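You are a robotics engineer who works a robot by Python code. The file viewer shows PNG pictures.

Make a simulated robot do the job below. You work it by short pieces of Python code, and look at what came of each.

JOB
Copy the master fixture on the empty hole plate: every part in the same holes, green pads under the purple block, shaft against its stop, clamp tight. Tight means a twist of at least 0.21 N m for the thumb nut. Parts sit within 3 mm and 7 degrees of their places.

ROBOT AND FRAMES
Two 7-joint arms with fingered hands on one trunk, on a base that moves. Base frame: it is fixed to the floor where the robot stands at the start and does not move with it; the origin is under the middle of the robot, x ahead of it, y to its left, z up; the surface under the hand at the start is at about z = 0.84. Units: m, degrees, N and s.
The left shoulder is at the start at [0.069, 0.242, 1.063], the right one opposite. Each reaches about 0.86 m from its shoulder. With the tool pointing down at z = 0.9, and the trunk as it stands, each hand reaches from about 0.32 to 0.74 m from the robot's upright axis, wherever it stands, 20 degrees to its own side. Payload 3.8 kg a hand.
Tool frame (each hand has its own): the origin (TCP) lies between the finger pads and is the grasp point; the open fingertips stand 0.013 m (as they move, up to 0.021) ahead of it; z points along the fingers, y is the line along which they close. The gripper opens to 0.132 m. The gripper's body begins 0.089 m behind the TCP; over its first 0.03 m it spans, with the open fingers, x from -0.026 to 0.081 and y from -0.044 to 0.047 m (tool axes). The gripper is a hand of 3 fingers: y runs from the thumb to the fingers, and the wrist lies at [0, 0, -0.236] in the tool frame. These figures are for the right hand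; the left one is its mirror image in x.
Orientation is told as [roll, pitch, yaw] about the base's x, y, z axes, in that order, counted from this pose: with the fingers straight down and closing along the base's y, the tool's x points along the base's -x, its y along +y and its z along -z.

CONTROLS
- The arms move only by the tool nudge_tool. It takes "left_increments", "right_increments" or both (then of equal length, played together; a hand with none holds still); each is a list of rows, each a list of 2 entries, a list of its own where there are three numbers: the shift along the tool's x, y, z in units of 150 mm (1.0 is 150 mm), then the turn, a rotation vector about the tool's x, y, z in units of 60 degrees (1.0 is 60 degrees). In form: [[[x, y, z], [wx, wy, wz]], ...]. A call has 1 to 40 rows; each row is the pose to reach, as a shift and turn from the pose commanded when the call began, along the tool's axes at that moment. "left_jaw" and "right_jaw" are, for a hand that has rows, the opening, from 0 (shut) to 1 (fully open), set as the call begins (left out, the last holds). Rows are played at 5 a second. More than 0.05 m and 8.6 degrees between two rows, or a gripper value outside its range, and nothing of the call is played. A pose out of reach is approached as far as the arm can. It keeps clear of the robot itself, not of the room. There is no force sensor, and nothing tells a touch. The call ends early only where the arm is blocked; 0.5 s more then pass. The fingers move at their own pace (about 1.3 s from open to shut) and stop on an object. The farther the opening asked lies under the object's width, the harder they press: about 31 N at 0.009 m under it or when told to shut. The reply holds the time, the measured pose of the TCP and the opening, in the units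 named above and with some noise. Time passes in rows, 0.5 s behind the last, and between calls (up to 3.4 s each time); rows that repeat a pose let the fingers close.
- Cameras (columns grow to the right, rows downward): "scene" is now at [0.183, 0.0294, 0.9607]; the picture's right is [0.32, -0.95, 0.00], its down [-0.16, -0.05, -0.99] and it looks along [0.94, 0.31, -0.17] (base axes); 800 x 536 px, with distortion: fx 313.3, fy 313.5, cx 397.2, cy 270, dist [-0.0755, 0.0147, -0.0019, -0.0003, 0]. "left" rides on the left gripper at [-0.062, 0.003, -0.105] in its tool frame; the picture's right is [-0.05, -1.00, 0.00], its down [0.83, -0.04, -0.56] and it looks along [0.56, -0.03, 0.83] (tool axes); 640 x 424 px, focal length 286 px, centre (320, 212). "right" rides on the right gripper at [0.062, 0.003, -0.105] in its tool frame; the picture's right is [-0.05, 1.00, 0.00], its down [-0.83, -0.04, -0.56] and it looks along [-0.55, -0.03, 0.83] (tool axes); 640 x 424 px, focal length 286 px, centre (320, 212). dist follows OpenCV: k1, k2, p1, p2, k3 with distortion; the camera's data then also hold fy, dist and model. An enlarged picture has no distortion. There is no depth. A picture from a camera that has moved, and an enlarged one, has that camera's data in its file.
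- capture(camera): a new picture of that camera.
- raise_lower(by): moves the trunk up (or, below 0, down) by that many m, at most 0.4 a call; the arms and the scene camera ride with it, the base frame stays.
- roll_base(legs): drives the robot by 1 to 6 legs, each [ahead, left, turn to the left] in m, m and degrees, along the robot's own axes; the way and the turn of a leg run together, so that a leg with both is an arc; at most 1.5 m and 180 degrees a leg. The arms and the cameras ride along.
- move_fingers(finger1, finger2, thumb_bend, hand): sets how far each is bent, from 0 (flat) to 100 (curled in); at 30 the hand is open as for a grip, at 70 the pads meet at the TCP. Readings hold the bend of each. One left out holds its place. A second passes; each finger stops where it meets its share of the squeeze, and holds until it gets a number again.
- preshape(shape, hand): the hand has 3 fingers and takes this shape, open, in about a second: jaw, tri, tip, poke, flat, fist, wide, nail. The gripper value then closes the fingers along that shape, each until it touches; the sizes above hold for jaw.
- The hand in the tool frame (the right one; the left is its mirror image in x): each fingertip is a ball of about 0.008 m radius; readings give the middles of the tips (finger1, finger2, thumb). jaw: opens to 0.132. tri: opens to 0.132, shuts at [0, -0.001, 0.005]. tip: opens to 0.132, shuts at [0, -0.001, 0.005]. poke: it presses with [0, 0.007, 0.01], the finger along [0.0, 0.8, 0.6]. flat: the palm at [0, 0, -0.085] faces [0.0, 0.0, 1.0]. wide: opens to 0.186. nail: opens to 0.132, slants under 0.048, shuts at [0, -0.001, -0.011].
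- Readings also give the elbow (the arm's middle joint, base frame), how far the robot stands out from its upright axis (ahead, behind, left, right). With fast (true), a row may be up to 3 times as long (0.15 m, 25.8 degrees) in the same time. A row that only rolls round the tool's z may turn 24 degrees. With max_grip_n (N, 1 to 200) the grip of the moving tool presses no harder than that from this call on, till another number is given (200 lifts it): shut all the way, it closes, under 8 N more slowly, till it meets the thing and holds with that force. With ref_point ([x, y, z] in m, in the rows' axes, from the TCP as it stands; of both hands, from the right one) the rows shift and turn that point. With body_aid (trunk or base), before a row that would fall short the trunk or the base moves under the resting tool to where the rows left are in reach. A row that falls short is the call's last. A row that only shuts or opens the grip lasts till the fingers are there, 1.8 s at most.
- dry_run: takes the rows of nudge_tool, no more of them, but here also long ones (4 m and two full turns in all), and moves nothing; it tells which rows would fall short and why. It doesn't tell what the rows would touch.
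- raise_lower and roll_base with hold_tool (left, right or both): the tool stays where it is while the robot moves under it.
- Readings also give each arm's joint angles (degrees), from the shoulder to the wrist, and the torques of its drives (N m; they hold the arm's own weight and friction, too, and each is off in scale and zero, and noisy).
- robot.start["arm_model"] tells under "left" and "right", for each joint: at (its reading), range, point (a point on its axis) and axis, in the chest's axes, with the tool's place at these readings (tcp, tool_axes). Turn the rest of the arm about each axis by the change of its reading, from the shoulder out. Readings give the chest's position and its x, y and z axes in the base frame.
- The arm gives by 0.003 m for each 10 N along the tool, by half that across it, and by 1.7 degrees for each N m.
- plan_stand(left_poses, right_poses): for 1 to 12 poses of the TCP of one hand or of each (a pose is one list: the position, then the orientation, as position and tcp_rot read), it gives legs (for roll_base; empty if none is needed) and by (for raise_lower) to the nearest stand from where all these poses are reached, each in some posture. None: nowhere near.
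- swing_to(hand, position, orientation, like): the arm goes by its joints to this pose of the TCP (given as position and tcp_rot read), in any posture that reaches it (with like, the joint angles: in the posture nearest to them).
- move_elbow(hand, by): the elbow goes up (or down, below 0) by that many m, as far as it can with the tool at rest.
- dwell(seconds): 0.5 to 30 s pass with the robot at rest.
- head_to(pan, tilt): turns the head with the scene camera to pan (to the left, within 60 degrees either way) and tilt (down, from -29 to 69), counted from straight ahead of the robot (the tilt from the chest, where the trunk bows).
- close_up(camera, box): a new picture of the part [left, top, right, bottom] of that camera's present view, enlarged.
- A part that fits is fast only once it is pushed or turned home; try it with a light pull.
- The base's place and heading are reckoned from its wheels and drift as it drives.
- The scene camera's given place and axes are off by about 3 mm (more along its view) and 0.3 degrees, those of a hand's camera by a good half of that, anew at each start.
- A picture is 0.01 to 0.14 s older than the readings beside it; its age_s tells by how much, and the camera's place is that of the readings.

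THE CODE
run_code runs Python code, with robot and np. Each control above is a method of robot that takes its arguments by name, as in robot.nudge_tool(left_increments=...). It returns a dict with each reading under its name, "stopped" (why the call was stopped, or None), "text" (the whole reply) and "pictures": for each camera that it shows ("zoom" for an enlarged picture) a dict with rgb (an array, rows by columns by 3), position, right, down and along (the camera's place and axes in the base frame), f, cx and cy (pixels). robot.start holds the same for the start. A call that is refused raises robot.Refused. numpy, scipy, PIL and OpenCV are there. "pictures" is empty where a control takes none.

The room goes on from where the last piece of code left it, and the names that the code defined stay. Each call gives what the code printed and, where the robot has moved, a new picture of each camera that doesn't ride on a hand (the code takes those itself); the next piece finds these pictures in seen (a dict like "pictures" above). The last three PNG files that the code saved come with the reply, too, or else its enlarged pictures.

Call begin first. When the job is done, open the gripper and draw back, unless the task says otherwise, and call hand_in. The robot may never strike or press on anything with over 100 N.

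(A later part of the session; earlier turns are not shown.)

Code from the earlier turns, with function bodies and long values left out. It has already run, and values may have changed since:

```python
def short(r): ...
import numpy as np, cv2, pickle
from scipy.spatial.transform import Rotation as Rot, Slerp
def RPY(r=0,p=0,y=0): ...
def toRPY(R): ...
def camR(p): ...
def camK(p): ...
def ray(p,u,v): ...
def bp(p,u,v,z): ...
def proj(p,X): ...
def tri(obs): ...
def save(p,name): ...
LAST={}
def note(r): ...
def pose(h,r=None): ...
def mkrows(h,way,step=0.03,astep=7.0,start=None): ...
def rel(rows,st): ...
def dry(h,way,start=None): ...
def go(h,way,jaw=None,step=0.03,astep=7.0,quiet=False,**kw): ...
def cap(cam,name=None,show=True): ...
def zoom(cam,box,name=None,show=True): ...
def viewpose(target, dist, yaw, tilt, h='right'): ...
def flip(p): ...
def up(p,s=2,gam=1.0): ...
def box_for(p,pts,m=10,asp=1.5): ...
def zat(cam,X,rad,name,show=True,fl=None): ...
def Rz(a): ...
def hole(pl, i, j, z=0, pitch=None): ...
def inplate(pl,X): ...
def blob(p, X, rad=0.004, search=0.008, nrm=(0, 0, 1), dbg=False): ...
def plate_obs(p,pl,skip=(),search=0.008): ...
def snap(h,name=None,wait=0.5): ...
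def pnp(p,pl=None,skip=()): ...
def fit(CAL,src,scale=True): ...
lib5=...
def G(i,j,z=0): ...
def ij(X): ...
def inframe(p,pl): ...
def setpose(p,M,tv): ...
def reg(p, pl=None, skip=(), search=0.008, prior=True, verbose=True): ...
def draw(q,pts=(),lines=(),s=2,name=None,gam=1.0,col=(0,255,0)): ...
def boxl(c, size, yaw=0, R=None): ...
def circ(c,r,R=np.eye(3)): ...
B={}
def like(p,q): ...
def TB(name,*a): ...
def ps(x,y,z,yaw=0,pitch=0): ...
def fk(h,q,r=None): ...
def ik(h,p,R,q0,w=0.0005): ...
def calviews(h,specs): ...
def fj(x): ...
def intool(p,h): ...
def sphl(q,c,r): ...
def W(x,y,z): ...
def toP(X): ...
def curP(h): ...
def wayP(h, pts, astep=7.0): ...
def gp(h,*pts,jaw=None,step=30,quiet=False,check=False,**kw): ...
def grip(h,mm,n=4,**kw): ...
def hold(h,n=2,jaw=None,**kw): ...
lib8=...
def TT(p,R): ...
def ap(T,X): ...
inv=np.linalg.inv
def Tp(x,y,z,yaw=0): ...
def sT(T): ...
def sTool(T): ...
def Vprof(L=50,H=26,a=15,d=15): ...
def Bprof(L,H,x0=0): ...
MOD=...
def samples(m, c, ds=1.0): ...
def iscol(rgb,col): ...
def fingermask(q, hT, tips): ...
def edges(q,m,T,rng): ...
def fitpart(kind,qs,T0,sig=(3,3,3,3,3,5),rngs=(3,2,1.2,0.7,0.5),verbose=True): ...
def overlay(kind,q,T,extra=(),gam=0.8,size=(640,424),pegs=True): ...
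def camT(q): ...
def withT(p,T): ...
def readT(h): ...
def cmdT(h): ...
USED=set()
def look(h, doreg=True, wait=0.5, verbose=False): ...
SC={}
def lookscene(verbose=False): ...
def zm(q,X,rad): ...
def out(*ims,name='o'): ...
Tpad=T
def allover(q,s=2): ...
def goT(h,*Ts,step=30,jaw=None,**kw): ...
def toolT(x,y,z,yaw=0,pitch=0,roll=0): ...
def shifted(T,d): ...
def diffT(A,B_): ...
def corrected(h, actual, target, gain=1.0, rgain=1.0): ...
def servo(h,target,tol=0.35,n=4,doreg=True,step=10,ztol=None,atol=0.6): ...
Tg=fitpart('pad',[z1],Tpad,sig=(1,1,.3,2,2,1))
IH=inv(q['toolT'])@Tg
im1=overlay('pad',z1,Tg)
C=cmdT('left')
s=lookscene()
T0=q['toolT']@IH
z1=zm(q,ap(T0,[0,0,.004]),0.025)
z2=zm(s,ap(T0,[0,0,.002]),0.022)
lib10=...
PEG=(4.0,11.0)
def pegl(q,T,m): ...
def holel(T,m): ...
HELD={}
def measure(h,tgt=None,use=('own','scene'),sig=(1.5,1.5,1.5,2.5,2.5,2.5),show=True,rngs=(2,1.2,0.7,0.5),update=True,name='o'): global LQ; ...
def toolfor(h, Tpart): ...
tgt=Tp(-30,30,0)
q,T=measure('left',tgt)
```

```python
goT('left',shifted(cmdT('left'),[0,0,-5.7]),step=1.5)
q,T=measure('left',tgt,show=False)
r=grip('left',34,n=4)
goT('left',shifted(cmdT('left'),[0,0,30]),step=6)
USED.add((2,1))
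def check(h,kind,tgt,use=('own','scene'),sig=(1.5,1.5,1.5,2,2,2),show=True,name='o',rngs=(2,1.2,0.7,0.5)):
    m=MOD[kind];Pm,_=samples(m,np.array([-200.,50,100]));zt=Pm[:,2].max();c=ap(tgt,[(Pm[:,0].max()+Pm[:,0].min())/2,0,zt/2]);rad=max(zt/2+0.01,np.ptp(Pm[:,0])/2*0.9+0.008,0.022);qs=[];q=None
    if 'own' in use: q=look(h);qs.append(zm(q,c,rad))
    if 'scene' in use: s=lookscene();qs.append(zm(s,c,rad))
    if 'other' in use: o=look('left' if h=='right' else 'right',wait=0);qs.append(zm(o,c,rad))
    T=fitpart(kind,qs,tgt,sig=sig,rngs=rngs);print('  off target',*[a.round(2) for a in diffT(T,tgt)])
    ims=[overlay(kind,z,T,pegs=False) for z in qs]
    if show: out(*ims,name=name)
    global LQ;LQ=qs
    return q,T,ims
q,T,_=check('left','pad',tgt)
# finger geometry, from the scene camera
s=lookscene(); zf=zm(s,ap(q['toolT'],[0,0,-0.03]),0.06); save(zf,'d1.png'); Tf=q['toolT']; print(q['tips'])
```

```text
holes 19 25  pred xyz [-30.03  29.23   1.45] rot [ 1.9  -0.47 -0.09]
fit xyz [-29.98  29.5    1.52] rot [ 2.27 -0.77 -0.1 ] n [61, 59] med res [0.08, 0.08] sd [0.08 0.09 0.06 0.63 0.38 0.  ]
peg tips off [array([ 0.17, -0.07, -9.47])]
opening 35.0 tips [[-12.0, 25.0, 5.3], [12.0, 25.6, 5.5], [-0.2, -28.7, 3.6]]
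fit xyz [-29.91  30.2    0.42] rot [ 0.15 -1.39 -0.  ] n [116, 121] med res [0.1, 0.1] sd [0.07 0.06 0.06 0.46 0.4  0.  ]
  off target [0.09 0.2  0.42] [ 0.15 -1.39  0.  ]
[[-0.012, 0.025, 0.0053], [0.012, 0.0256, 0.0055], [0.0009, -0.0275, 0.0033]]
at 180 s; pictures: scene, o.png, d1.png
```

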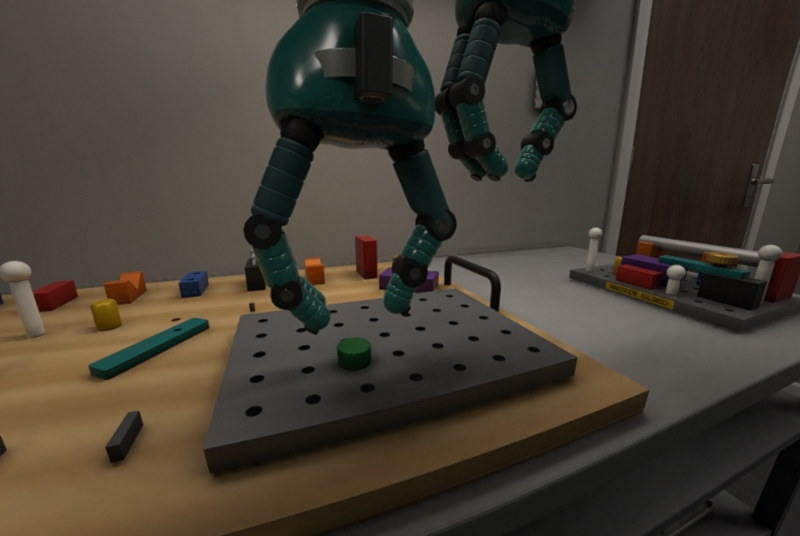

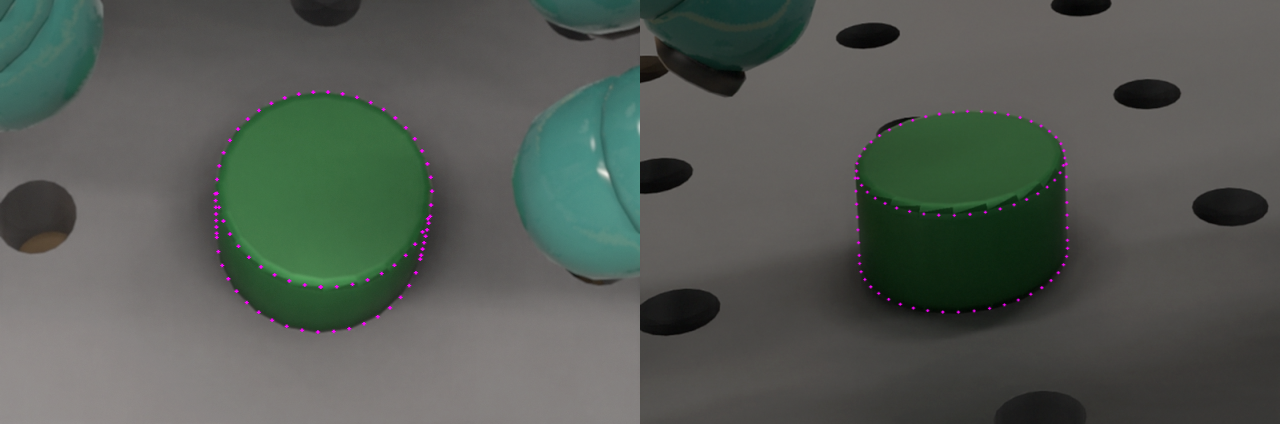

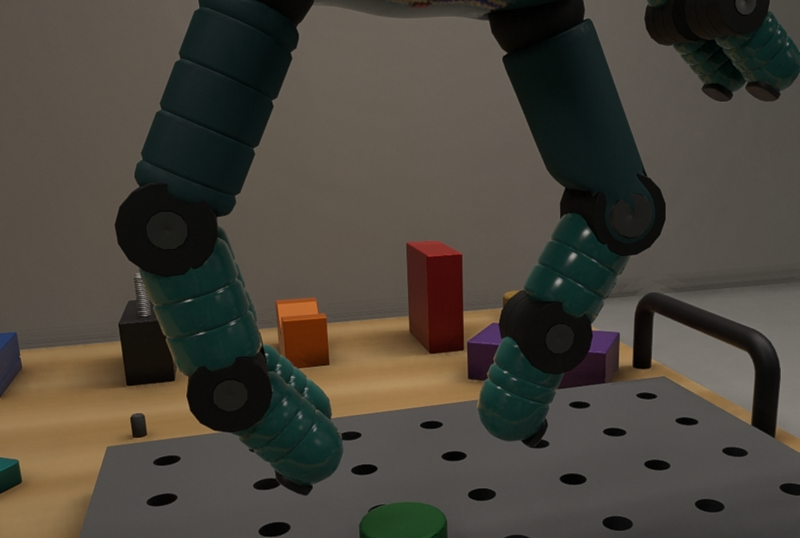

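```python
def ontool(q,T,u,v,x):
    Ti=inv(T);o=ap(Ti,q['position']);d=Ti[:3,:3]@ray(q,u,v);return (o+d*(x/1000-o[0])/d[0])*1000
for n,u,v,x in (('fDIP',228,395,22),('fDIPedge',187,397,22),('fPIP',167,230,22.5),('fPIPedge',116,230,22.5),('tDIP',561,339,10.5),('tDIPe',592,338,10.5),('tPIP',632,216,12),('tPIPe',665,212,12),('fnail',308,493,12),('fnail2',274,478,12),('tnail',532,447,0),('tnail2',548,424,0)):
    print(n,ontool(zf,Tf,u,v,x).round(1))
ims=[];ZF={}
for o in (20,50):
    r=grip('left',o,n=6); q=look('left'); s=lookscene(); ZF[o]=(zm(s,ap(q['toolT'],[0,0,-0.03]),0.06),q['toolT']); save(ZF[o][0],'f%d.png'%o); print(q['tips'])
```

```text
fDIP [ 22.   40.6 -10.4]
fDIPedge [ 22.   48.  -10.7]
fPIP [ 22.5  49.2 -42.7]
fPIPedge [ 22.5  57.5 -42.8]
tDIP [ 10.5 -34.9 -13.9]
tDIPe [ 10.5 -43.2 -13.6]
tPIP [ 12.  -51.4 -43.1]
tPIPe [ 12.  -60.3 -44. ]
fnail [12.  25.3 16.8]
fnail2 [12.  32.3 12.3]
tnail [  0.  -32.5  17.4]
tnail2 [ -0.  -36.8  11.5]
opening 19.1 tips [[-12.7, 18.4, 5.5], [11.9, 17.4, 5.4], [-0.1, -19.3, 3.6]]
[[-0.0127, 0.0184, 0.0055], [0.0119, 0.0174, 0.0054], [-0.0001, -0.0193, 0.0036]]
opening 48.5 tips [[-11.3, 32.7, 5.1], [10.8, 31.9, 5.1], [-0.7, -33.8, 3.8]]
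[[-0.0113, 0.0327, 0.0051], [0.0108, 0.0319, 0.0051], [-0.0007, -0.0338, 0.0038]]
at 184 s; pictures: scene, f20.png, f50.png
```

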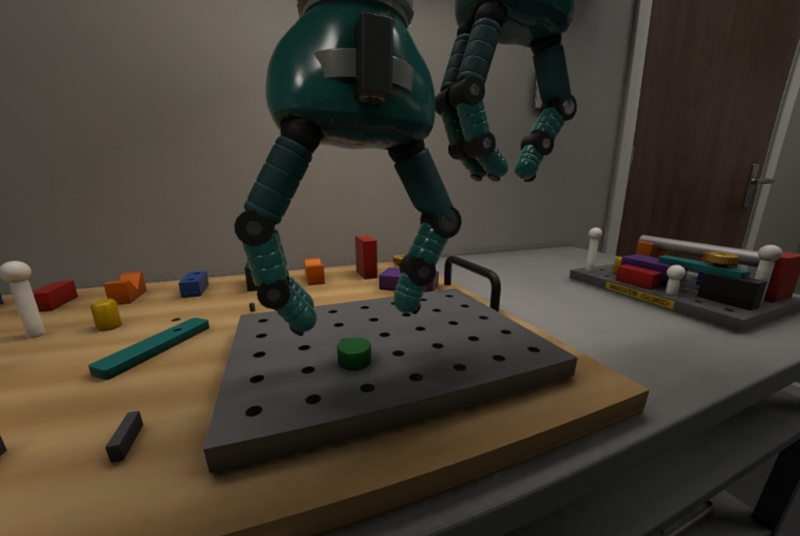

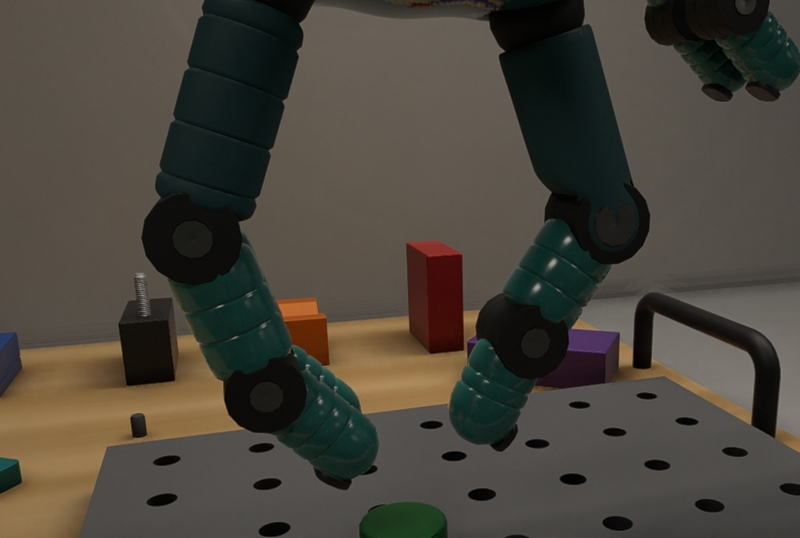

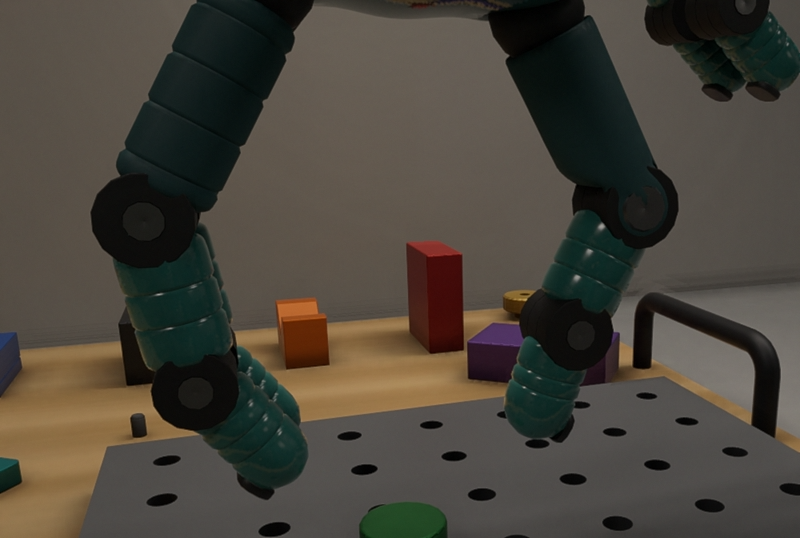

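```python
for o,pts in ((20,[(266,397,22),(192,239,22.5),(535,342,10.5),(617,219,12),(351,484,12),(500,450,0)]),(50,[(195,392,22),(142,221,22.5),(580,335,10.5),(644,208,12),(269,498,12),(560,442,0)])):
    print(o,[ontool(*ZF[o],*a).round(1)[1:].tolist() for a in pts])
lib11=r'''
WORLD={}
def sdf(kind,T,X):
    Y=ap(inv(T),X)*1000;d=np.full(len(Y),1e9)
    for pr in (MOD[kind] if isinstance(kind,str) else kind)['prims']:
        if pr[0]=='cyl':
            z1=25 if kind=='yel' else pr[5];a=np.c_[np.hypot(Y[:,0]-pr[1],Y[:,1]-pr[2])-pr[3],np.abs(Y[:,2]-(pr[4]+z1)/2)-(z1-pr[4])/2]
        elif pr[0]=='sph': d=np.minimum(d,np.linalg.norm(Y-pr[1:4],axis=1)-pr[4]);continue
        elif pr[0]=='prism':
            pf=np.array(pr[1],float);lo,hi=pf.min(0),pf.max(0);a=np.abs(Y-[(lo[0]+hi[0])/2,0,(lo[1]+hi[1])/2])-[(hi[0]-lo[0])/2,pr[2]/2,(hi[1]-lo[1])/2]
        else: continue
        d=np.minimum(d,np.linalg.norm(np.maximum(a,0),axis=1)+np.minimum(a.max(1),0))
    return d
def handpts(o):
    k=(o-35)/2;P_=[];R_=[]
    for x,ch,nail in ((12,[(25.5+k,5.2,8),(40.6+.85*k,-10.6,9.5),(49.2+.55*k,-42.7,10.5),(33,-85,11)],(27+k,14.3)),(-12,[(25.5+k,5.2,8),(40.6+.85*k,-10.6,9.5),(49.2+.55*k,-42.7,10.5),(33,-85,11)],(27+k,14.3)),(0,[(-26.5-k,3.7,8.3),(-34.9-.8*k,-13.9,9.8),(-51.4-.5*k,-43.1,11),(-32,-85,11)],(-32-k,13.8))):
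        ch=np.array(ch)
        for a,b in zip(ch[:-1],ch[1:]):
            for u in np.linspace(0,1,10): c=a+(b-a)*u;P_.append([x,c[0],c[1]]);R_.append(c[2])
        for dx in(-2.5,2.5): P_.append([x+dx,*nail]);R_.append(2.8)
    return np.array(P_)/1000,np.array(R_)
def clear(T,o,ignore=(),lim=6):
    Pn,Rn=handpts(o);X=ap(T,Pn);res={}
    for n,(k,Tk) in WORLD.items():
        if n in ignore: continue
        d=(sdf(k,Tk,X)-Rn).min()
        if d<lim: res[n]=round(float(d),1)
    return res
'''
open('lib11.py','w').write(lib11); exec(lib11)
MOD['plate']=dict(prims=[('prism',Bprof(160,16),220)]); MOD['board']=dict(prims=[('prism',Bprof(420,16),640)]); MOD['stud']=dict(prims=[('cyl',0,0,3,0,21,0)]); MOD['handle']=dict(prims=[('prism',Bprof(110,48),12)])
MOD['shaftbox']=dict(prims=[('prism',Bprof(160,20),20)])
ZB=-16
WORLD.update({'plate':('plate',Tp(0,0,-16)),'board':('board',Tp(85,150,-32)),'pad1':('pad',Tp(-30,30,0)),'pad2':('pad',Tp(130,351,ZB)),'yel1':('yel',Tp(130,235,ZB)),'yel2':('yel',Tp(50,351,ZB)),'yel3':('yel',Tp(130,409,ZB)),
'ws':('ws',Tp(50,293,ZB)),'wt1':('wt',Tp(130,293,ZB)),'wt2':('wt',Tp(50,409,ZB)),'rt':('rt',Tp(225,-45,ZB)),'V1':('V',Tp(225,30,ZB)),'blk':('blk',Tp(225,105,ZB)),'stud':('stud',Tp(210,105,16)),'blue1':('blue',Tp(225,180,ZB)),'V2':('V',Tp(225,255,ZB)),'rs':('rs',Tp(225,330,ZB)),'blue2':('blue',Tp(225,405,ZB)),
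'pur':('pur',Tp(146,-81,ZB,53)),'strap':('strap',Tp(83,163,ZB,150)),'nut':('nut',Tp(262,-115,ZB))})
s=lookscene()
for k,uv in (('s1',(146,258)),('s1',(151,285)),('s1',(201,254)),('s1',(604,276)),('s1',(643,319)),('s1',(108,324)),('s1',(250,337))): print(uv,(bp(B[k],*uv,-0.016)*1000).round(0))
print('wt2',bp(B['s1a'],146,378,-0.016)*1000,'wt1',bp(B['s1a'],596,288,-0.016)*1000,'pad2',bp(B['s1a'],442,250,-0.004)*1000)
for yaw in (0,90,-90): print(yaw,'pad2',clear(toolT(130,351,0,yaw),34,['pad2']),'yel1',clear(toolT(130,235,6,yaw),32,['yel1']),'yel2',clear(toolT(50,351,6,yaw),32,['yel2']),'yel3',clear(toolT(130,409,6,yaw),32,['yel3']))
```

```text
20 [[33.6, -9.5], [45.1, -41.1], [-28.2, -13.8], [-47.5, -42.6], [15.9, 15.8], [-23.7, 17.0]]
50 [[46.5, -11.7], [53.2, -44.5], [-39.9, -14.7], [-54.5, -45.1], [33.6, 16.6], [-40.4, 16.7]]
(146, 258) [112. 542. -16.]
(151, 285) [ 39. 464. -16.]
(201, 254) [136. 461. -16.]
(604, 276) [ 139. -134.  -16.]
(643, 319) [  41. -134.  -16.]
(108, 324) [-43. 444. -16.]
(250, 337) [-38. 276. -16.]
wt2 [ 49.2043 408.6646 -16.    ] wt1 [128.4209 292.7998 -16.    ] pad2 [128.2197 349.2606  -4.    ]
0 pad2 {'board': -1.1, 'yel3': 2.1, 'wt1': -13.1} yel1 {'board': 4.9, 'wt1': -3.4} yel2 {'board': 4.9, 'wt2': -3.4} yel3 {'board': 4.9}
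90 pad2 {'board': -1.1} yel1 {'board': 4.9} yel2 {'board': 4.9} yel3 {'board': 4.9}
-90 pad2 {'board': -1.1} yel1 {'board': 4.9} yel2 {'board': 4.9} yel3 {'board': 4.9}
at 184 s; pictures: 353_zoom.png
```

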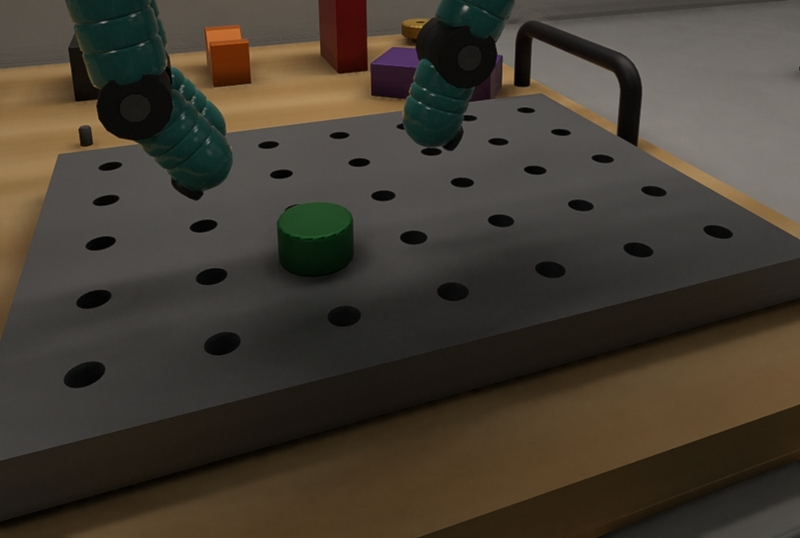

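```python
WORLD['hR']=('handle',Tp(90,-134,ZB)); WORLD['hL']=('handle',Tp(90,463,ZB)); WORLD['shaft']=('shaftbox',Tp(-38,360,ZB,90))
lib12=r'''
def center(kind,T):
    Pm,_=samples(MOD[kind],np.array([-200.,50,100]));zt=Pm[:,2].max()
    return ap(T,[(Pm[:,0].max()+Pm[:,0].min())/2,0,zt/2]),max(zt/2+0.01,np.ptp(Pm[:,0])/2*0.9+0.008,0.022),zt*1000
def travel(h,x,y,yaw,z=100,jaw=None):
    c=curP(h);pts=[]
    if c[2]<z-1: pts.append((c[0],c[1],z,c[3]))
    pts.append((x,y,z,yaw));gp(h,*pts,jaw=jaw,check=True,quiet=True)
def gripT(Tk,kind,yaw,gz,gx=0,gy=0):
    # tool pose for a grip: yaw is counted from the part's own (round parts: from the plate), gy is the part's place along the tool's y
    py=0 if MOD[kind].get('round') else Rot.from_matrix(Tk[:3,:3]).as_euler('xyz',degrees=True)[2]
    T=toolT(0,0,0,py+yaw);T[:3,3]=Tk[:3,3]+Rz(py)@np.array([gx,0,gz])/1000-T[:3,1]*gy/1000;return T
def seepart(h,name,sig=(3,3,0.7,0.4,0.4,3),rngs=(3,2,1.2,0.7,0.5),minholes=8):
    kind,Tk=WORLD[name];q=look(h)
    if q['n']<minholes: q=look(h,doreg=False,wait=0)
    c,rad,_=center(kind,Tk);z=zm(q,c,rad);T=fitpart(kind,[z],Tk,sig=sig,rngs=rngs);return q,z,T
GR={}
def approach(h,name,yaw,gz,o,gx=0,gy=0,zs=100,hover=22,tol=0.9):
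    kind,Tk=WORLD[name];Tg=gripT(Tk,kind,yaw,gz,gx,gy);py=0 if MOD[kind].get('round') else Rot.from_matrix(Tk[:3,:3]).as_euler('xyz',degrees=True)[2]
    zt=center(kind,Tk)[2];up_=max(8,zt+hover-gz)
    for dz in np.arange(0,zs-Tg[2,3]*1000,5):
        c=clear(shifted(Tg,[0,0,dz]),o+2,[name,'board','plate'],lim=2)
        if c: print('TIGHT at',dz,c);raise RuntimeError('clearance')
    x,y,z=Tg[:3,3]*1000;travel(h,x,y,py+yaw,zs,jaw=o);gp(h,(x,y,z+up_,py+yaw),check=True,quiet=True,step=15);hold(h,2)
    q,z1,T=seepart(h,name);flat=lambda T:TT(T[:3,3],Rz(Rot.from_matrix(T[:3,:3]).as_euler('xyz',degrees=True)[2]))
    WORLD[name]=(kind,flat(T));im1=overlay(kind,z1,T,pegs=False)
    if np.abs(diffT(T,Tk)[0]).max()>4 or len(z1['e'])<35: out(im1);raise RuntimeError('look at the fit')
    C=corrected(h,q['toolT'],gripT(T,kind,yaw,gz,gx,gy));goT(h,shifted(C,[0,0,4]),step=6)
    for k in range(3):
        q,z1,T=seepart(h,name,sig=(1.5,1.5,0.7,0.4,0.4,1.5),rngs=(2,1.2,0.7,0.5));Tg=gripT(T,kind,yaw,gz,gx,gy);d,a=diffT(q['toolT'],Tg);print(' grip err',d.round(1),a.round(1),'holes',q['n'])
        if (np.abs(d).max()<tol and abs(a[2])<1) or k==2: break
        goT(h,corrected(h,q['toolT'],Tg,rgain=1.0 if abs(a[2])>0.6 else 0),step=3)
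    GR[h]=(name,kind,inv(q['toolT'])@flat(T));out(im1,overlay(kind,z1,T,pegs=False));print('open',LAST[h+'_opening'],'q',np.round(LAST[h+'_joint angles']))
def take(h,force=10,lift=20,z=60,n=6):
    name,kind,IH=GR[h];grip(h,0,n=n,max_grip_n=force);C=cmdT(h)
    goT(h,shifted(C,[0,0,lift]),step=3);HELD[h]=(kind,IH);WORLD.pop(name,None)
    c=curP(h)
    if z>c[2]: gp(h,(c[0],c[1],z,c[3],c[4],c[5]),step=15,quiet=True)
    print('lifted, opening %.1f'%(LAST[h+'_opening']*1000))
'''
open('lib12.py','w').write(lib12); exec(lib12)
approach('left','pad2',90,15.3,34,gy=1.8)
```

```text
reg: only 1 holes
fit xyz [130.44 351.45 -16.61] rot [ 0.22 -0.01 -0.  ] n [90] med res [0.07] sd [0.08 0.2  0.38 0.35 0.38 0.  ]
reg: only 0 holes
fit xyz [130.15 350.55 -17.46] rot [0.24 0.01 0.  ] n [89] med res [0.08] sd [0.08 0.21 0.35 0.35 0.38 0.  ]
 grip err [ 0.  -0.3  3.6] [-0.3 -0.2 -0. ] holes 0
reg: only 0 holes
fit xyz [129.83 350.75 -17.29] rot [ 0.24  0.01 -0.  ] n [89] med res [0.07] sd [0.08 0.2  0.34 0.34 0.38 0.  ]
 grip err [ 0.1 -0.5  0.9] [-0.3 -0.2 -0. ] holes 0
reg: only 0 holes
fit xyz [129.77 350.68 -17.28] rot [ 0.25 -0.01 -0.  ] n [90] med res [0.07] sd [0.08 0.21 0.34 0.34 0.38 0.  ]
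 grip err [-0.2 -0.4  0.8] [-0.4 -0.3 -0. ] holes 0
open 0.0335 q [117.  71. -99.  97. -77.  72.  47.]
at 195 s; pictures: scene, o.png
```

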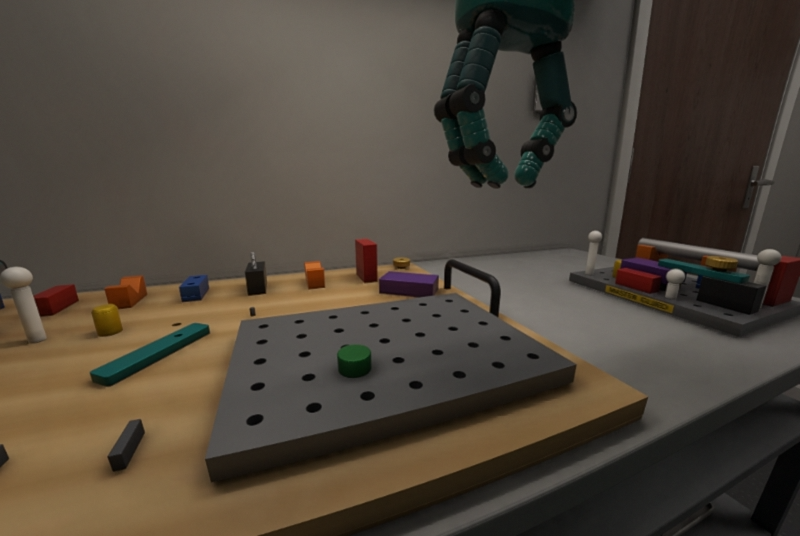

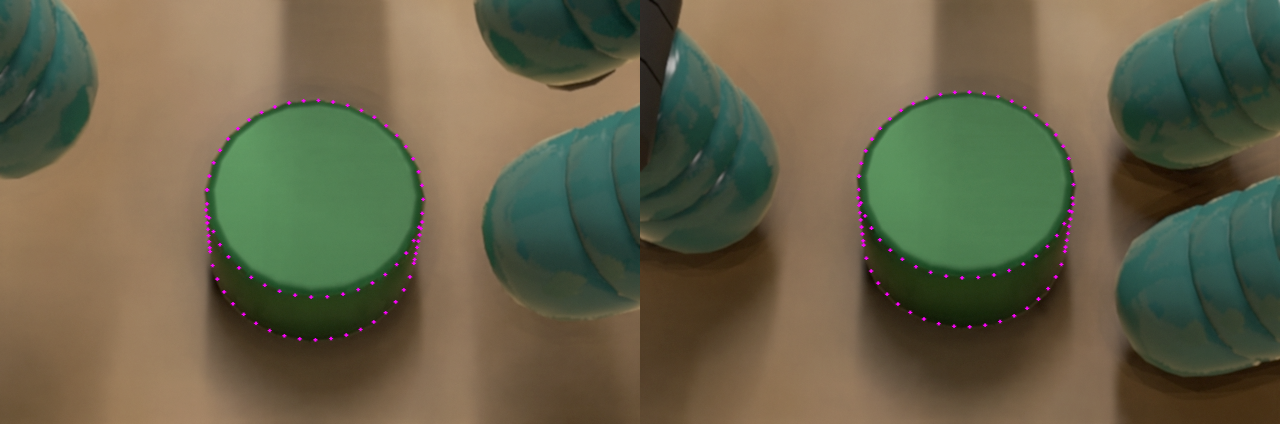

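```python
print(sTool(cmdT('left')),sTool(readT('left')),LAST['chest position'])
take('left')
tgt=Tp(-30,0,0)
def carry(h,tgt,yaw,dz=20,zs=100,o=26):
    kind,IH=HELD[h];c=curP(h)
    Tt=toolT(0,0,0,yaw);Tt[:3,3]=shifted(tgt,[0,0,dz])[:3,3]-(Tt[:3,:3]@IH[:3,3]);x,y,z=Tt[:3,3]*1000
    print('clearance at seat',clear(shifted(Tt,[0,0,-dz]),o,[]))
    travel(h,x,y,yaw,max(zs,z));gp(h,(x,y,z,yaw),step=12,check=True,quiet=True)
carry('left',tgt,90)
q,T=measure('left',tgt); print(sT(HELD['left'][1]))
```

```text
xyz [130.89 352.43  -3.55] rpy [-0.    0.2  89.92] xyz [131.38 350.28  -1.19] rpy [-0.3   0.4  89.98] [0.0899, 0.0103, 1.1081]
opening 13.3 tips [[-11.9, 16.4, 5.3], [11.5, 13.5, 4.5], [-0.6, -14.9, 3.9]]
lifted, opening 11.8
clearance at seat {'plate': -1.0}
holes 18 26  pred xyz [-29.58  -1.55  20.57] rot [ 0.21  0.19 -0.02]
fit xyz [-29.78  -1.36  21.33] rot [ 0.58 -1.04 -0.03] n [50, 15] med res [0.09, 0.14] sd [0.17 0.15 0.16 0.69 1.02 0.  ]
peg tips off [array([ 0.42, -1.25, 10.33])]
xyz [-0.7   1.88 15.33] rot [-179.23    0.93  -90.01]
at 205 s; pictures: scene, o.png
```

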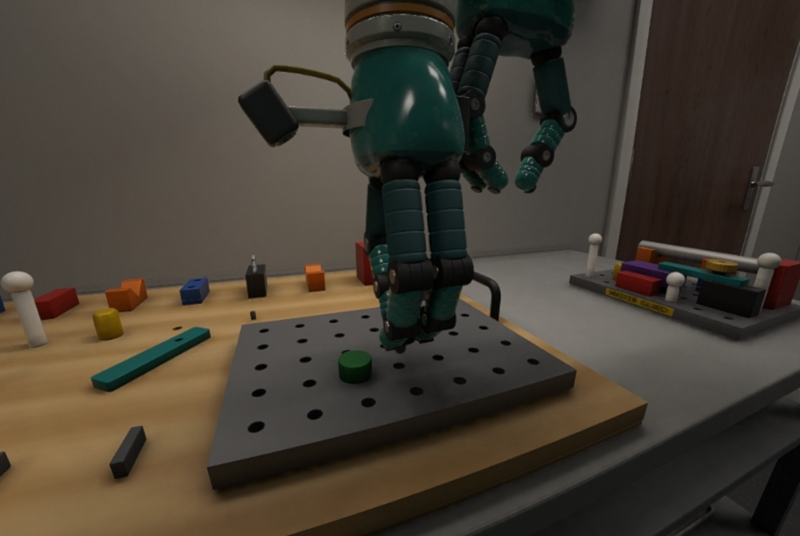

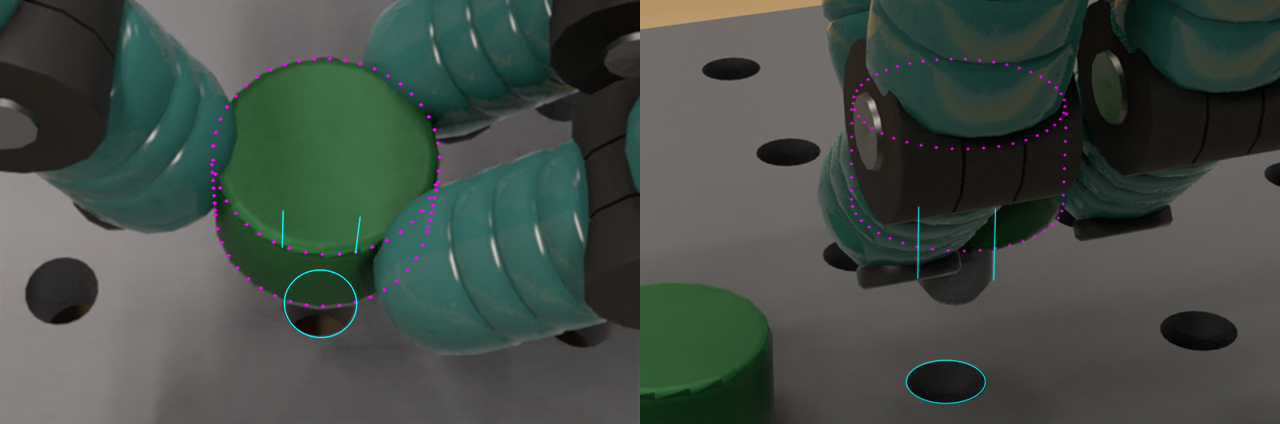

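```python
gp('right',(20,-230,140,0),quiet=True)
lib13=r'''
def enter(h,tgt,above=13.5,mid=5,tol=0.6,show=True,**kw):
    q=servo(h,toolfor(h,shifted(tgt,[0,0,above])),tol=tol,n=4,step=4,ztol=1.2,atol=1)
    if np.abs(diffT(q['toolT'],toolfor(h,shifted(tgt,[0,0,above])))[0][:2]).max()>1.15: raise RuntimeError('not aligned')
    C=corrected(h,q['toolT'],toolfor(h,shifted(tgt,[0,0,mid])),rgain=0);C0=cmdT(h);C[:2,3]=C0[:2,3]+0.5*(C[:2,3]-C0[:2,3])
    goT(h,C,step=1.5);q,T=measure(h,tgt,show=show,**kw);print('in hand',sT(HELD[h][1]));return q,T
def home(h,tgt,T,over=0.7,show=False,**kw):
    d=(tgt[:3,3]-T[:3,3])*1000
    goT(h,shifted(cmdT(h),[0,0,d[2]-over]),step=1.5);return measure(h,tgt,show=show,**kw)
def release(h,name,tgt,o,holes=(),up_=35,**kw):
    kind=HELD[h][0];grip(h,o,n=4);goT(h,shifted(cmdT(h),[0,0,up_]),step=6);HELD.pop(h);USED.update(holes);WORLD[name]=(kind,tgt)
    return check(h,kind,tgt,**kw)
'''
open('lib13.py','w').write(lib13); exec(lib13)
lib11=lib11.replace('for dx in(-2.5,2.5)','for dx in(-4.5,0,4.5)'); exec(lib11.replace('WORLD={}','')); open('lib11.py','w').write(lib11)
q,T=enter('left',tgt,show=False)
if T[2,3]<0.007 and np.abs(diffT(T,tgt)[0][:2]).max()<1:
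    q,T=home('left',tgt,T,over=-0.5); release('left','pad2',tgt,32,[(3,1)])
```

```text
servo n 18 err [ 0.   -1.46  7.93] [ 0.59 -1.05 -0.04]
 servo n 19 err [-1.11  1.29 -0.47] [ 0.41 -0.12 -0.02]
 servo n 19 err [-0.2   0.85 -0.47] [-0.07  0.07 -0.04]
 servo n 18 err [ 0.4  -0.45  0.54] [-0.07  0.08 -0.04]
holes 19 22  pred xyz [-29.82  -0.24   5.5 ] rot [-0.09  0.05 -0.03]
fit xyz [-29.6   -0.21   5.61] rot [-0.44  1.74 -0.04] n [59, 12] med res [0.09, 0.08] sd [0.13 0.15 0.17 0.69 0.83 0.  ]
peg tips off [array([ 0.06, -0.29, -5.38])]
in hand xyz [-0.73  1.66 15.21] rot [-179.57   -0.75  -90.02]
holes 19 21  pred xyz [-29.66  -0.34   0.88] rot [-0.44  1.62 -0.02]
fit xyz [-29.57  -0.17   1.03] rot [-0.    0.73 -0.01] n [55, 14] med res [0.08, 0.07] sd [0.14 0.15 0.15 0.71 0.86 0.  ]
peg tips off [array([ 0.28, -0.17, -9.97])]
opening 33.1 tips [[-11.6, 23.5, 4.9], [12.3, 23.3, 4.4], [-0.9, -24.5, 2.7]]
fit xyz [-30.    -0.04   0.34] rot [ 0.98 -0.26 -0.  ] n [112, 122] med res [0.1, 0.13] sd [0.08 0.08 0.07 0.46 0.44 0.  ]
  off target [-0.   -0.04  0.34] [ 0.98 -0.26 -0.  ]
at 219 s; pictures: scene, o.png
```

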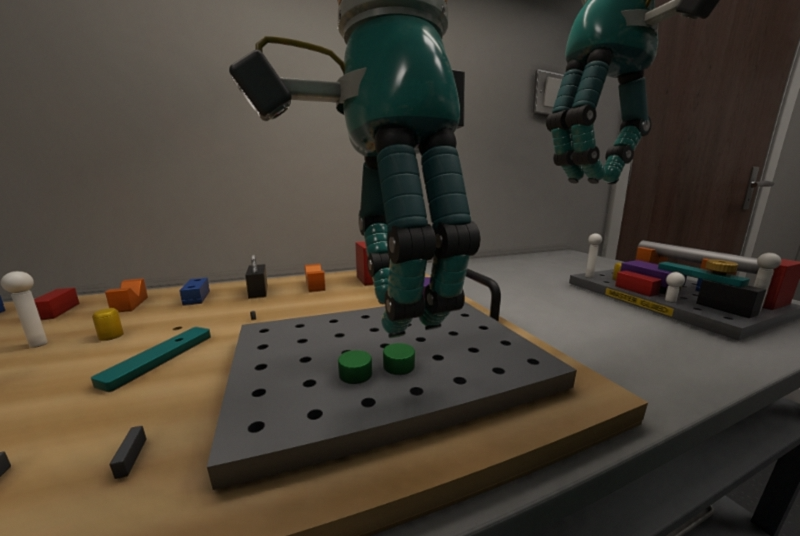

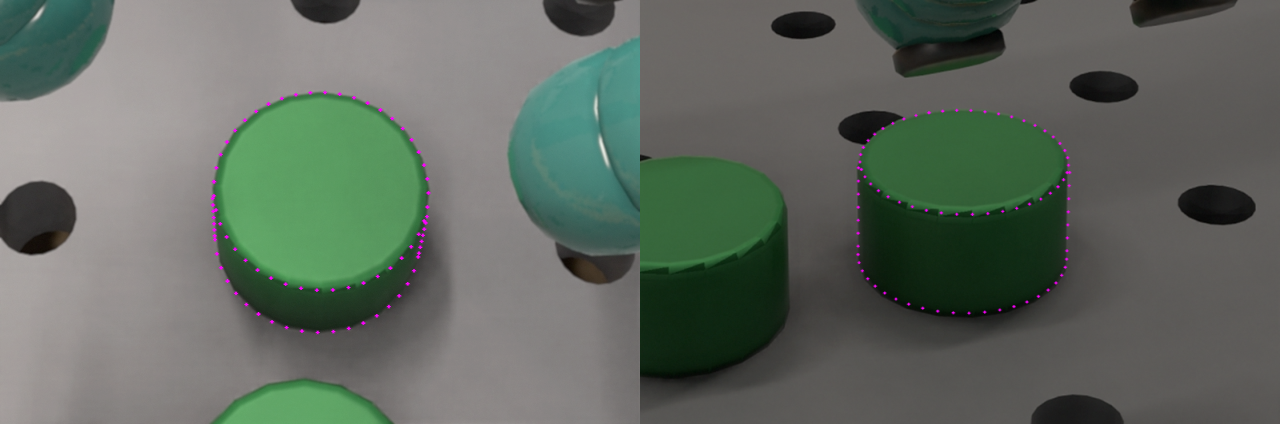

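```python
def bestyaw(kind,tgt,gz,o,gy=0,gx=0,yaws=range(-135,181,15),ign=()):
    res=[]
    for yaw in yaws:
        Tg=gripT(tgt,kind,yaw,gz,gx,gy); c=clear(Tg,o,['plate','board']+list(ign),lim=20); c2=clear(Tg,o-10,['plate','board']+list(ign),lim=20)
        res.append((yaw,min(list(c.values())+[20]),min(list(c2.values())+[20])))
    return res
W0=dict(WORLD)
for order in ([(0,30),(0,0),(-30,60)],[(0,0),(0,30),(-30,60)]):
    WORLD.clear(); WORLD.update(W0)
    for xy in order:
        print(xy,bestyaw('yel',Tp(*xy,0),24,24,gy=2.2)); WORLD['t%d%d'%xy]=('yel',Tp(*xy,0))
    print()
WORLD.clear(); WORLD.update(W0)
```

```text
(0, 30) [(-135, 4.5, 3.1), (-120, -3.0, -3.1), (-105, -3.9, -3.9), (-90, -3.9, -3.9), (-75, -3.9, -3.9), (-60, -3.0, -3.1), (-45, -0.1, 3.1), (-30, 0.1, 4.7), (-15, 4.7, 7.4), (0, 8.2, 5.4), (15, 3.2, 0.3), (30, -3.4, -4.3), (45, -4.4, -4.4), (60, -4.4, -2.0), (75, -4.1, 0.9), (90, -0.7, 3.6), (105, -4.1, 0.9), (120, -4.4, -2.0), (135, -4.4, -4.4), (150, -3.4, -4.3), (165, 3.2, 0.3), (180, 3.4, 5.4)]
(0, 0) [(-135, -0.1, 2.5), (-120, -3.0, -3.1), (-105, -3.9, -3.9), (-90, -3.9, -3.9), (-75, -3.9, -3.9), (-60, -3.7, -4.3), (-45, -9.1, -8.9), (-30, -11.1, -9.4), (-15, -9.6, -7.8), (0, -5.5, -3.7), (15, -9.6, -7.8), (30, -11.1, -9.4), (45, -9.1, -8.9), (60, -4.4, -4.3), (75, -4.1, -0.3), (90, -0.7, 3.6), (105, -4.1, 0.9), (120, -4.4, -2.0), (135, -4.4, -4.4), (150, -3.7, -4.3), (165, -9.5, -7.5), (180, -11.5, -9.2)]
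(-30, 60) [(-135, -4.4, -4.4), (-120, -3.9, -4.3), (-105, -4.4, -1.8), (-90, -0.1, 1.0), (-75, 6.3, 6.1), (-60, 10.3, 9.3), (-45, 4.5, 3.1), (-30, -3.0, -3.1), (-15, -3.9, -3.9), (0, -3.9, -3.9), (15, -3.9, -3.9), (30, -3.0, -3.1), (45, -3.1, 0.7), (60, -0.9, 2.3), (75, 4.6, 6.4), (90, 8.2, 5.4), (105, 3.2, 0.3), (120, -3.4, -4.3), (135, -4.4, -4.4), (150, -4.4, -2.0), (165, -4.1, 0.9), (180, -0.7, 1.0)]

(0, 0) [(-135, -0.1, 3.1), (-120, -3.0, -3.1), (-105, -3.9, -3.9), (-90, -3.9, -3.9), (-75, -3.9, -3.9), (-60, -3.0, -3.1), (-45, 4.5, 3.1), (-30, 10.3, 9.3), (-15, 6.5, 7.6), (0, 3.4, 5.4), (15, 3.2, 0.3), (30, -3.4, -4.3), (45, -4.4, -4.4), (60, -4.4, -2.0), (75, -4.1, 0.9), (90, -0.7, 3.6), (105, -4.1, 0.9), (120, -4.4, -2.0), (135, -4.4, -4.4), (150, -3.4, -4.3), (165, 3.2, 0.3), (180, 8.2, 5.4)]
(0, 30) [(-135, -9.1, -8.9), (-120, -3.7, -4.3), (-105, -3.9, -3.9), (-90, -3.9, -3.9), (-75, -3.9, -3.9), (-60, -3.0, -3.1), (-45, -0.1, 2.5), (-30, -3.7, -3.1), (-15, -9.5, -7.5), (0, -11.5, -9.2), (15, -9.5, -7.5), (30, -3.7, -4.3), (45, -4.4, -4.4), (60, -4.4, -2.0), (75, -4.1, 0.9), (90, -0.7, 3.6), (105, -4.1, -0.3), (120, -4.4, -4.3), (135, -9.1, -8.9), (150, -11.1, -9.4), (165, -9.6, -7.8), (180, -5.5, -3.7)]
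(-30, 60) [(-135, -4.4, -4.4), (-120, -3.9, -4.3), (-105, -4.4, -1.8), (-90, -0.1, 1.0), (-75, 6.3, 6.1), (-60, 10.3, 9.3), (-45, 4.5, 3.1), (-30, -3.0, -3.1), (-15, -3.9, -3.9), (0, -3.9, -3.9), (15, -3.9, -3.9), (30, -3.0, -3.1), (45, -3.1, 0.7), (60, -0.9, 2.3), (75, 4.6, 6.4), (90, 8.2, 5.4), (105, 3.2, 0.3), (120, -3.4, -4.3), (135, -4.4, -4.4), (150, -4.4, -2.0), (165, -4.1, 0.9), (180, -0.7, 1.0)]
at 219 s; pictures: none, as the robot has not moved
```

```python
lib12=lib12.replace("kind,Tk=WORLD[name];q=look(h)\n","kind,Tk=WORLD[name];Tk=Tk.copy();Tk[2,3]=ZB/1000 if Tk[2,3]<-0.008 else Tk[2,3];q=look(h)\n").replace("sig=(3,3,0.7,0.4,0.4,3)","sig=(3,3,0.4,0.4,0.4,3)").replace("sig=(1.5,1.5,0.7,0.4,0.4,1.5)","sig=(1.5,1.5,0.4,0.4,0.4,1.5)")
open('lib12.py','w').write(lib12); exec(lib12)
lib5=lib5.replace("print('reg: only',len(o),'holes'); ",""); open('lib5.py','w').write(lib5); exec(lib5)
approach('left','yel1',90,23,32,gy=2.2)
```

```text
fit xyz [128.81 236.04 -16.13] rot [ 0.05 -0.02 -0.  ] n [49] med res [0.18] sd [0.19 0.28 0.38 0.39 0.4  0.  ]
fit xyz [129.86 235.28 -16.13] rot [0.11 0.02 0.  ] n [46] med res [0.22] sd [0.19 0.31 0.38 0.39 0.39 0.  ]
 grip err [-0.5 -0.2  4.5] [ 0.1 -0.2 -0. ] holes 0
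fit xyz [129.16 234.85 -16.16] rot [ 0.11 -0.08 -0.  ] n [62] med res [0.25] sd [0.18 0.29 0.37 0.39 0.38 0.  ]
 grip err [-1.2  0.5  1.9] [ 0.1 -0.2 -0. ] holes 0
fit xyz [129.7  236.09 -16.18] rot [0.06 0.07 0.  ] n [58] med res [0.25] sd [0.15 0.28 0.36 0.39 0.37 0.  ]
 grip err [ 0.3 -0.3 -1.5] [ 0.1 -0.2 -0. ] holes 0
open 0.0325 q [118.  56. -96.  93. -77.  74.  60.]
at 228 s; pictures: scene, o.png
```

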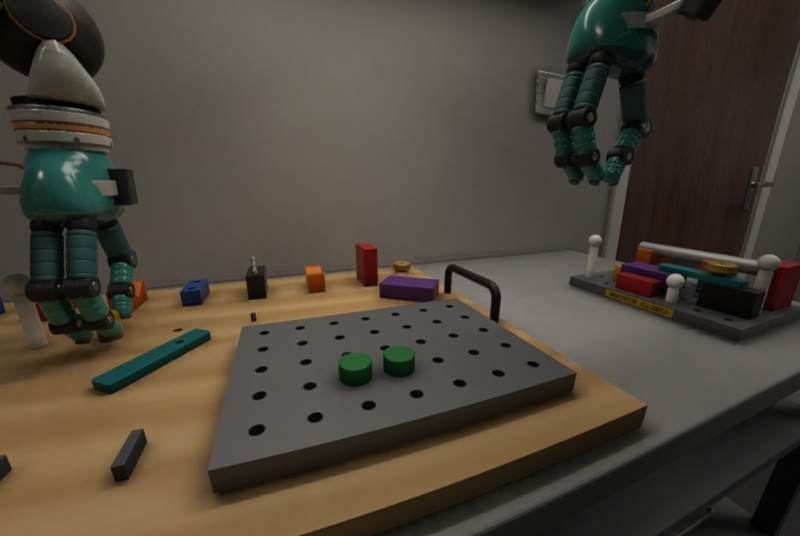

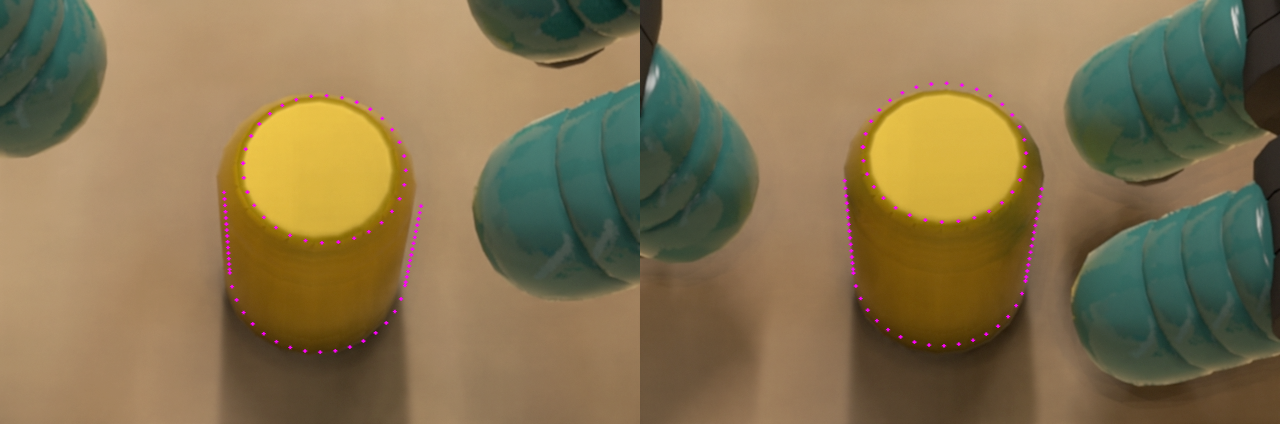

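```python
lib8=lib8.replace("'yellow':(h>38)&(h<66)&(s>0.62)","'yellow':(h>35)&(h<70)&(s>0.58)").replace("E=max(3,int(0.6*ppm))","E=max(3,int(1.0*ppm))").replace("('cyl',0,0,10,0,12,1)","('cyl',0,0,11,0,11.3,1)").replace("('ring',0,0,8,25)","('ring',0,0,7.35,25)")
keep=(dict(MOD),set(USED),dict(SC),PEG); exec(lib8); 
for k in keep[0]:
    if k not in MOD: MOD[k]=keep[0][k]
USED.update(keep[1]); SC.update(keep[2]); PEG=keep[3]; open('lib8.py','w').write(lib8)
q,z1,T=seepart('left','yel1'); im1=overlay('yel',z1,T,pegs=False); print(diffT(q['toolT'],gripT(T,'yel',90,23,0,2.2)))
GR['left']=('yel1','yel',inv(q['toolT'])@T)
take('left')
tgt=Tp(0,30,0); carry('left',tgt,0)
q,T=measure('left',tgt); print(sT(HELD['left'][1])); save(im1,'d1.png')
```

```text
fit xyz [129.64 236.81 -16.3 ] rot [0.27 0.12 0.  ] n [93] med res [0.08] sd [0.11 0.17 0.29 0.26 0.29 0.  ]
(array([ 0.369 , -0.9873, -1.3845]), array([ 0.1   , -0.2   , -0.0192]))
opening 11.5 tips [[-12.1, 14.7, 6.2], [12.6, 14.3, 5.5], [-0.3, -12.6, 4.7]]
lifted, opening 11.4
clearance at seat {'plate': 4.5}
holes 22 28  pred xyz [-1.07 30.31 20.49] rot [  0.28   0.28 -90.07]
fit xyz [-1.31 30.67 21.22] rot [ -0.29   1.07 -90.07] n [54, 78] med res [0.06, 0.17] sd [0.12 0.08 0.07 0.31 0.29 0.  ]
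peg tips off [array([-1.36,  0.87, 10.22])]
xyz [-0.71  3.   20.88] rot [179.6   -1.11 -90.02]
at 238 s; pictures: scene, o.png, d1.png
```

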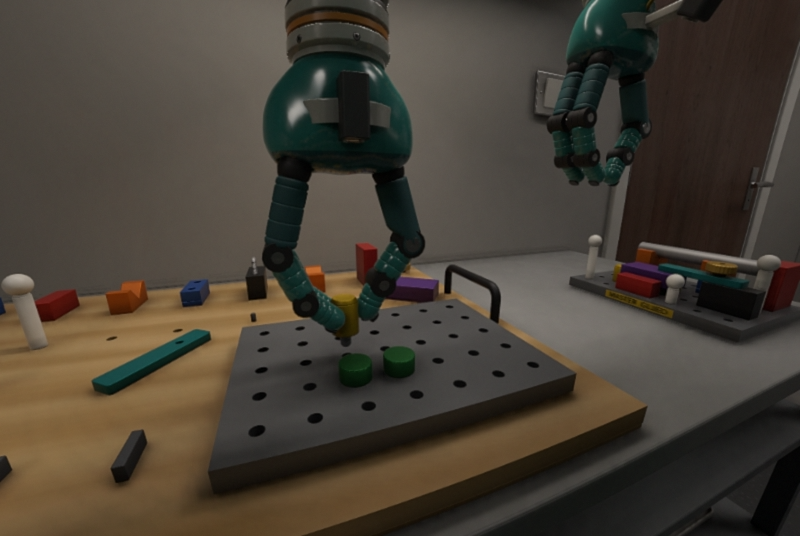

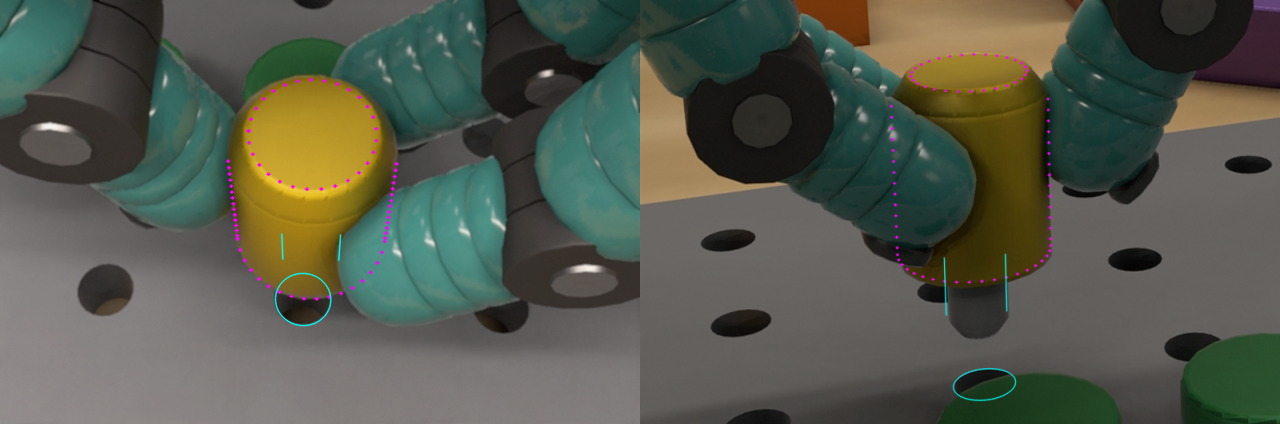

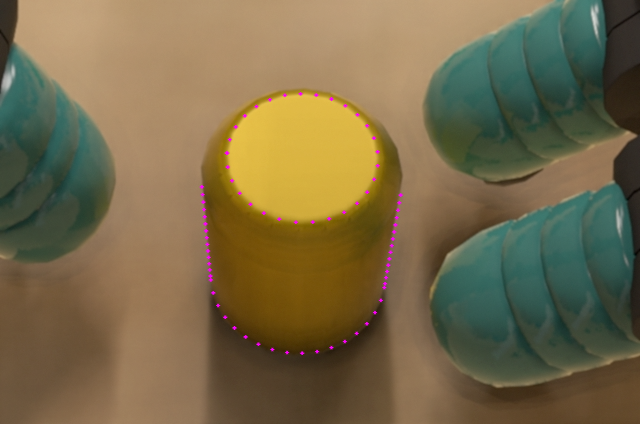

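```python
q,T=enter('left',tgt,show=False)
assert T[2,3]<0.007 and np.abs(diffT(T,tgt)[0][:2]).max()<1
q,T=home('left',tgt,T,over=0.7); q,T,_=release('left','yel1',tgt,26,[(2,2)],name='d1')
assert abs(T[2,3])<0.001
approach('left','yel2',90,25,32,gy=2.8)
```

```text
servo n 22 err [-1.1   0.32  7.78] [ 1.06  0.27 -0.08]
 servo n 23 err [ 0.5  -0.37  0.7 ] [ 0.12  0.13 -0.08]
holes 21 24  pred xyz [ 0.58 29.77  4.21] rot [ -0.16   0.14 -90.08]
fit xyz [ 0.54 29.75  4.49] rot [ -0.45  -0.04 -90.08] n [53, 69] med res [0.08, 0.14] sd [0.12 0.1  0.07 0.31 0.34 0.  ]
peg tips off [array([ 0.45, -0.26, -6.51])]
in hand xyz [-0.67  2.98 20.6 ] rot [179.32  -0.93 -90.02]
holes 22 23  pred xyz [ 0.3  29.93  0.67] rot [ -0.37  -0.09 -90.08]
fit xyz [ 0.45 29.88  1.06] rot [ -1.38   0.53 -90.09] n [54, 54] med res [0.06, 0.11] sd [0.11 0.09 0.08 0.35 0.36 0.  ]
peg tips off [array([ 0.18, -0.01, -9.94])]
Traceback (most recent call last):
  File "code48", line 4, in <module>
    q,T=home('left',tgt,T,over=0.7); q,T,_=release('left','yel1',tgt,26,[(2,2)],name='d1')
                                           ~~~~~~~^^^^^^^^^^^^^^^^^^^^^^^^^^^^^^^^^^^^^^^^
TypeError: release() got multiple values for argument 'name'
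at 244 s; pictures: scene, 486_zoom.png, 488_zoom.png, 489_zoom.png
```

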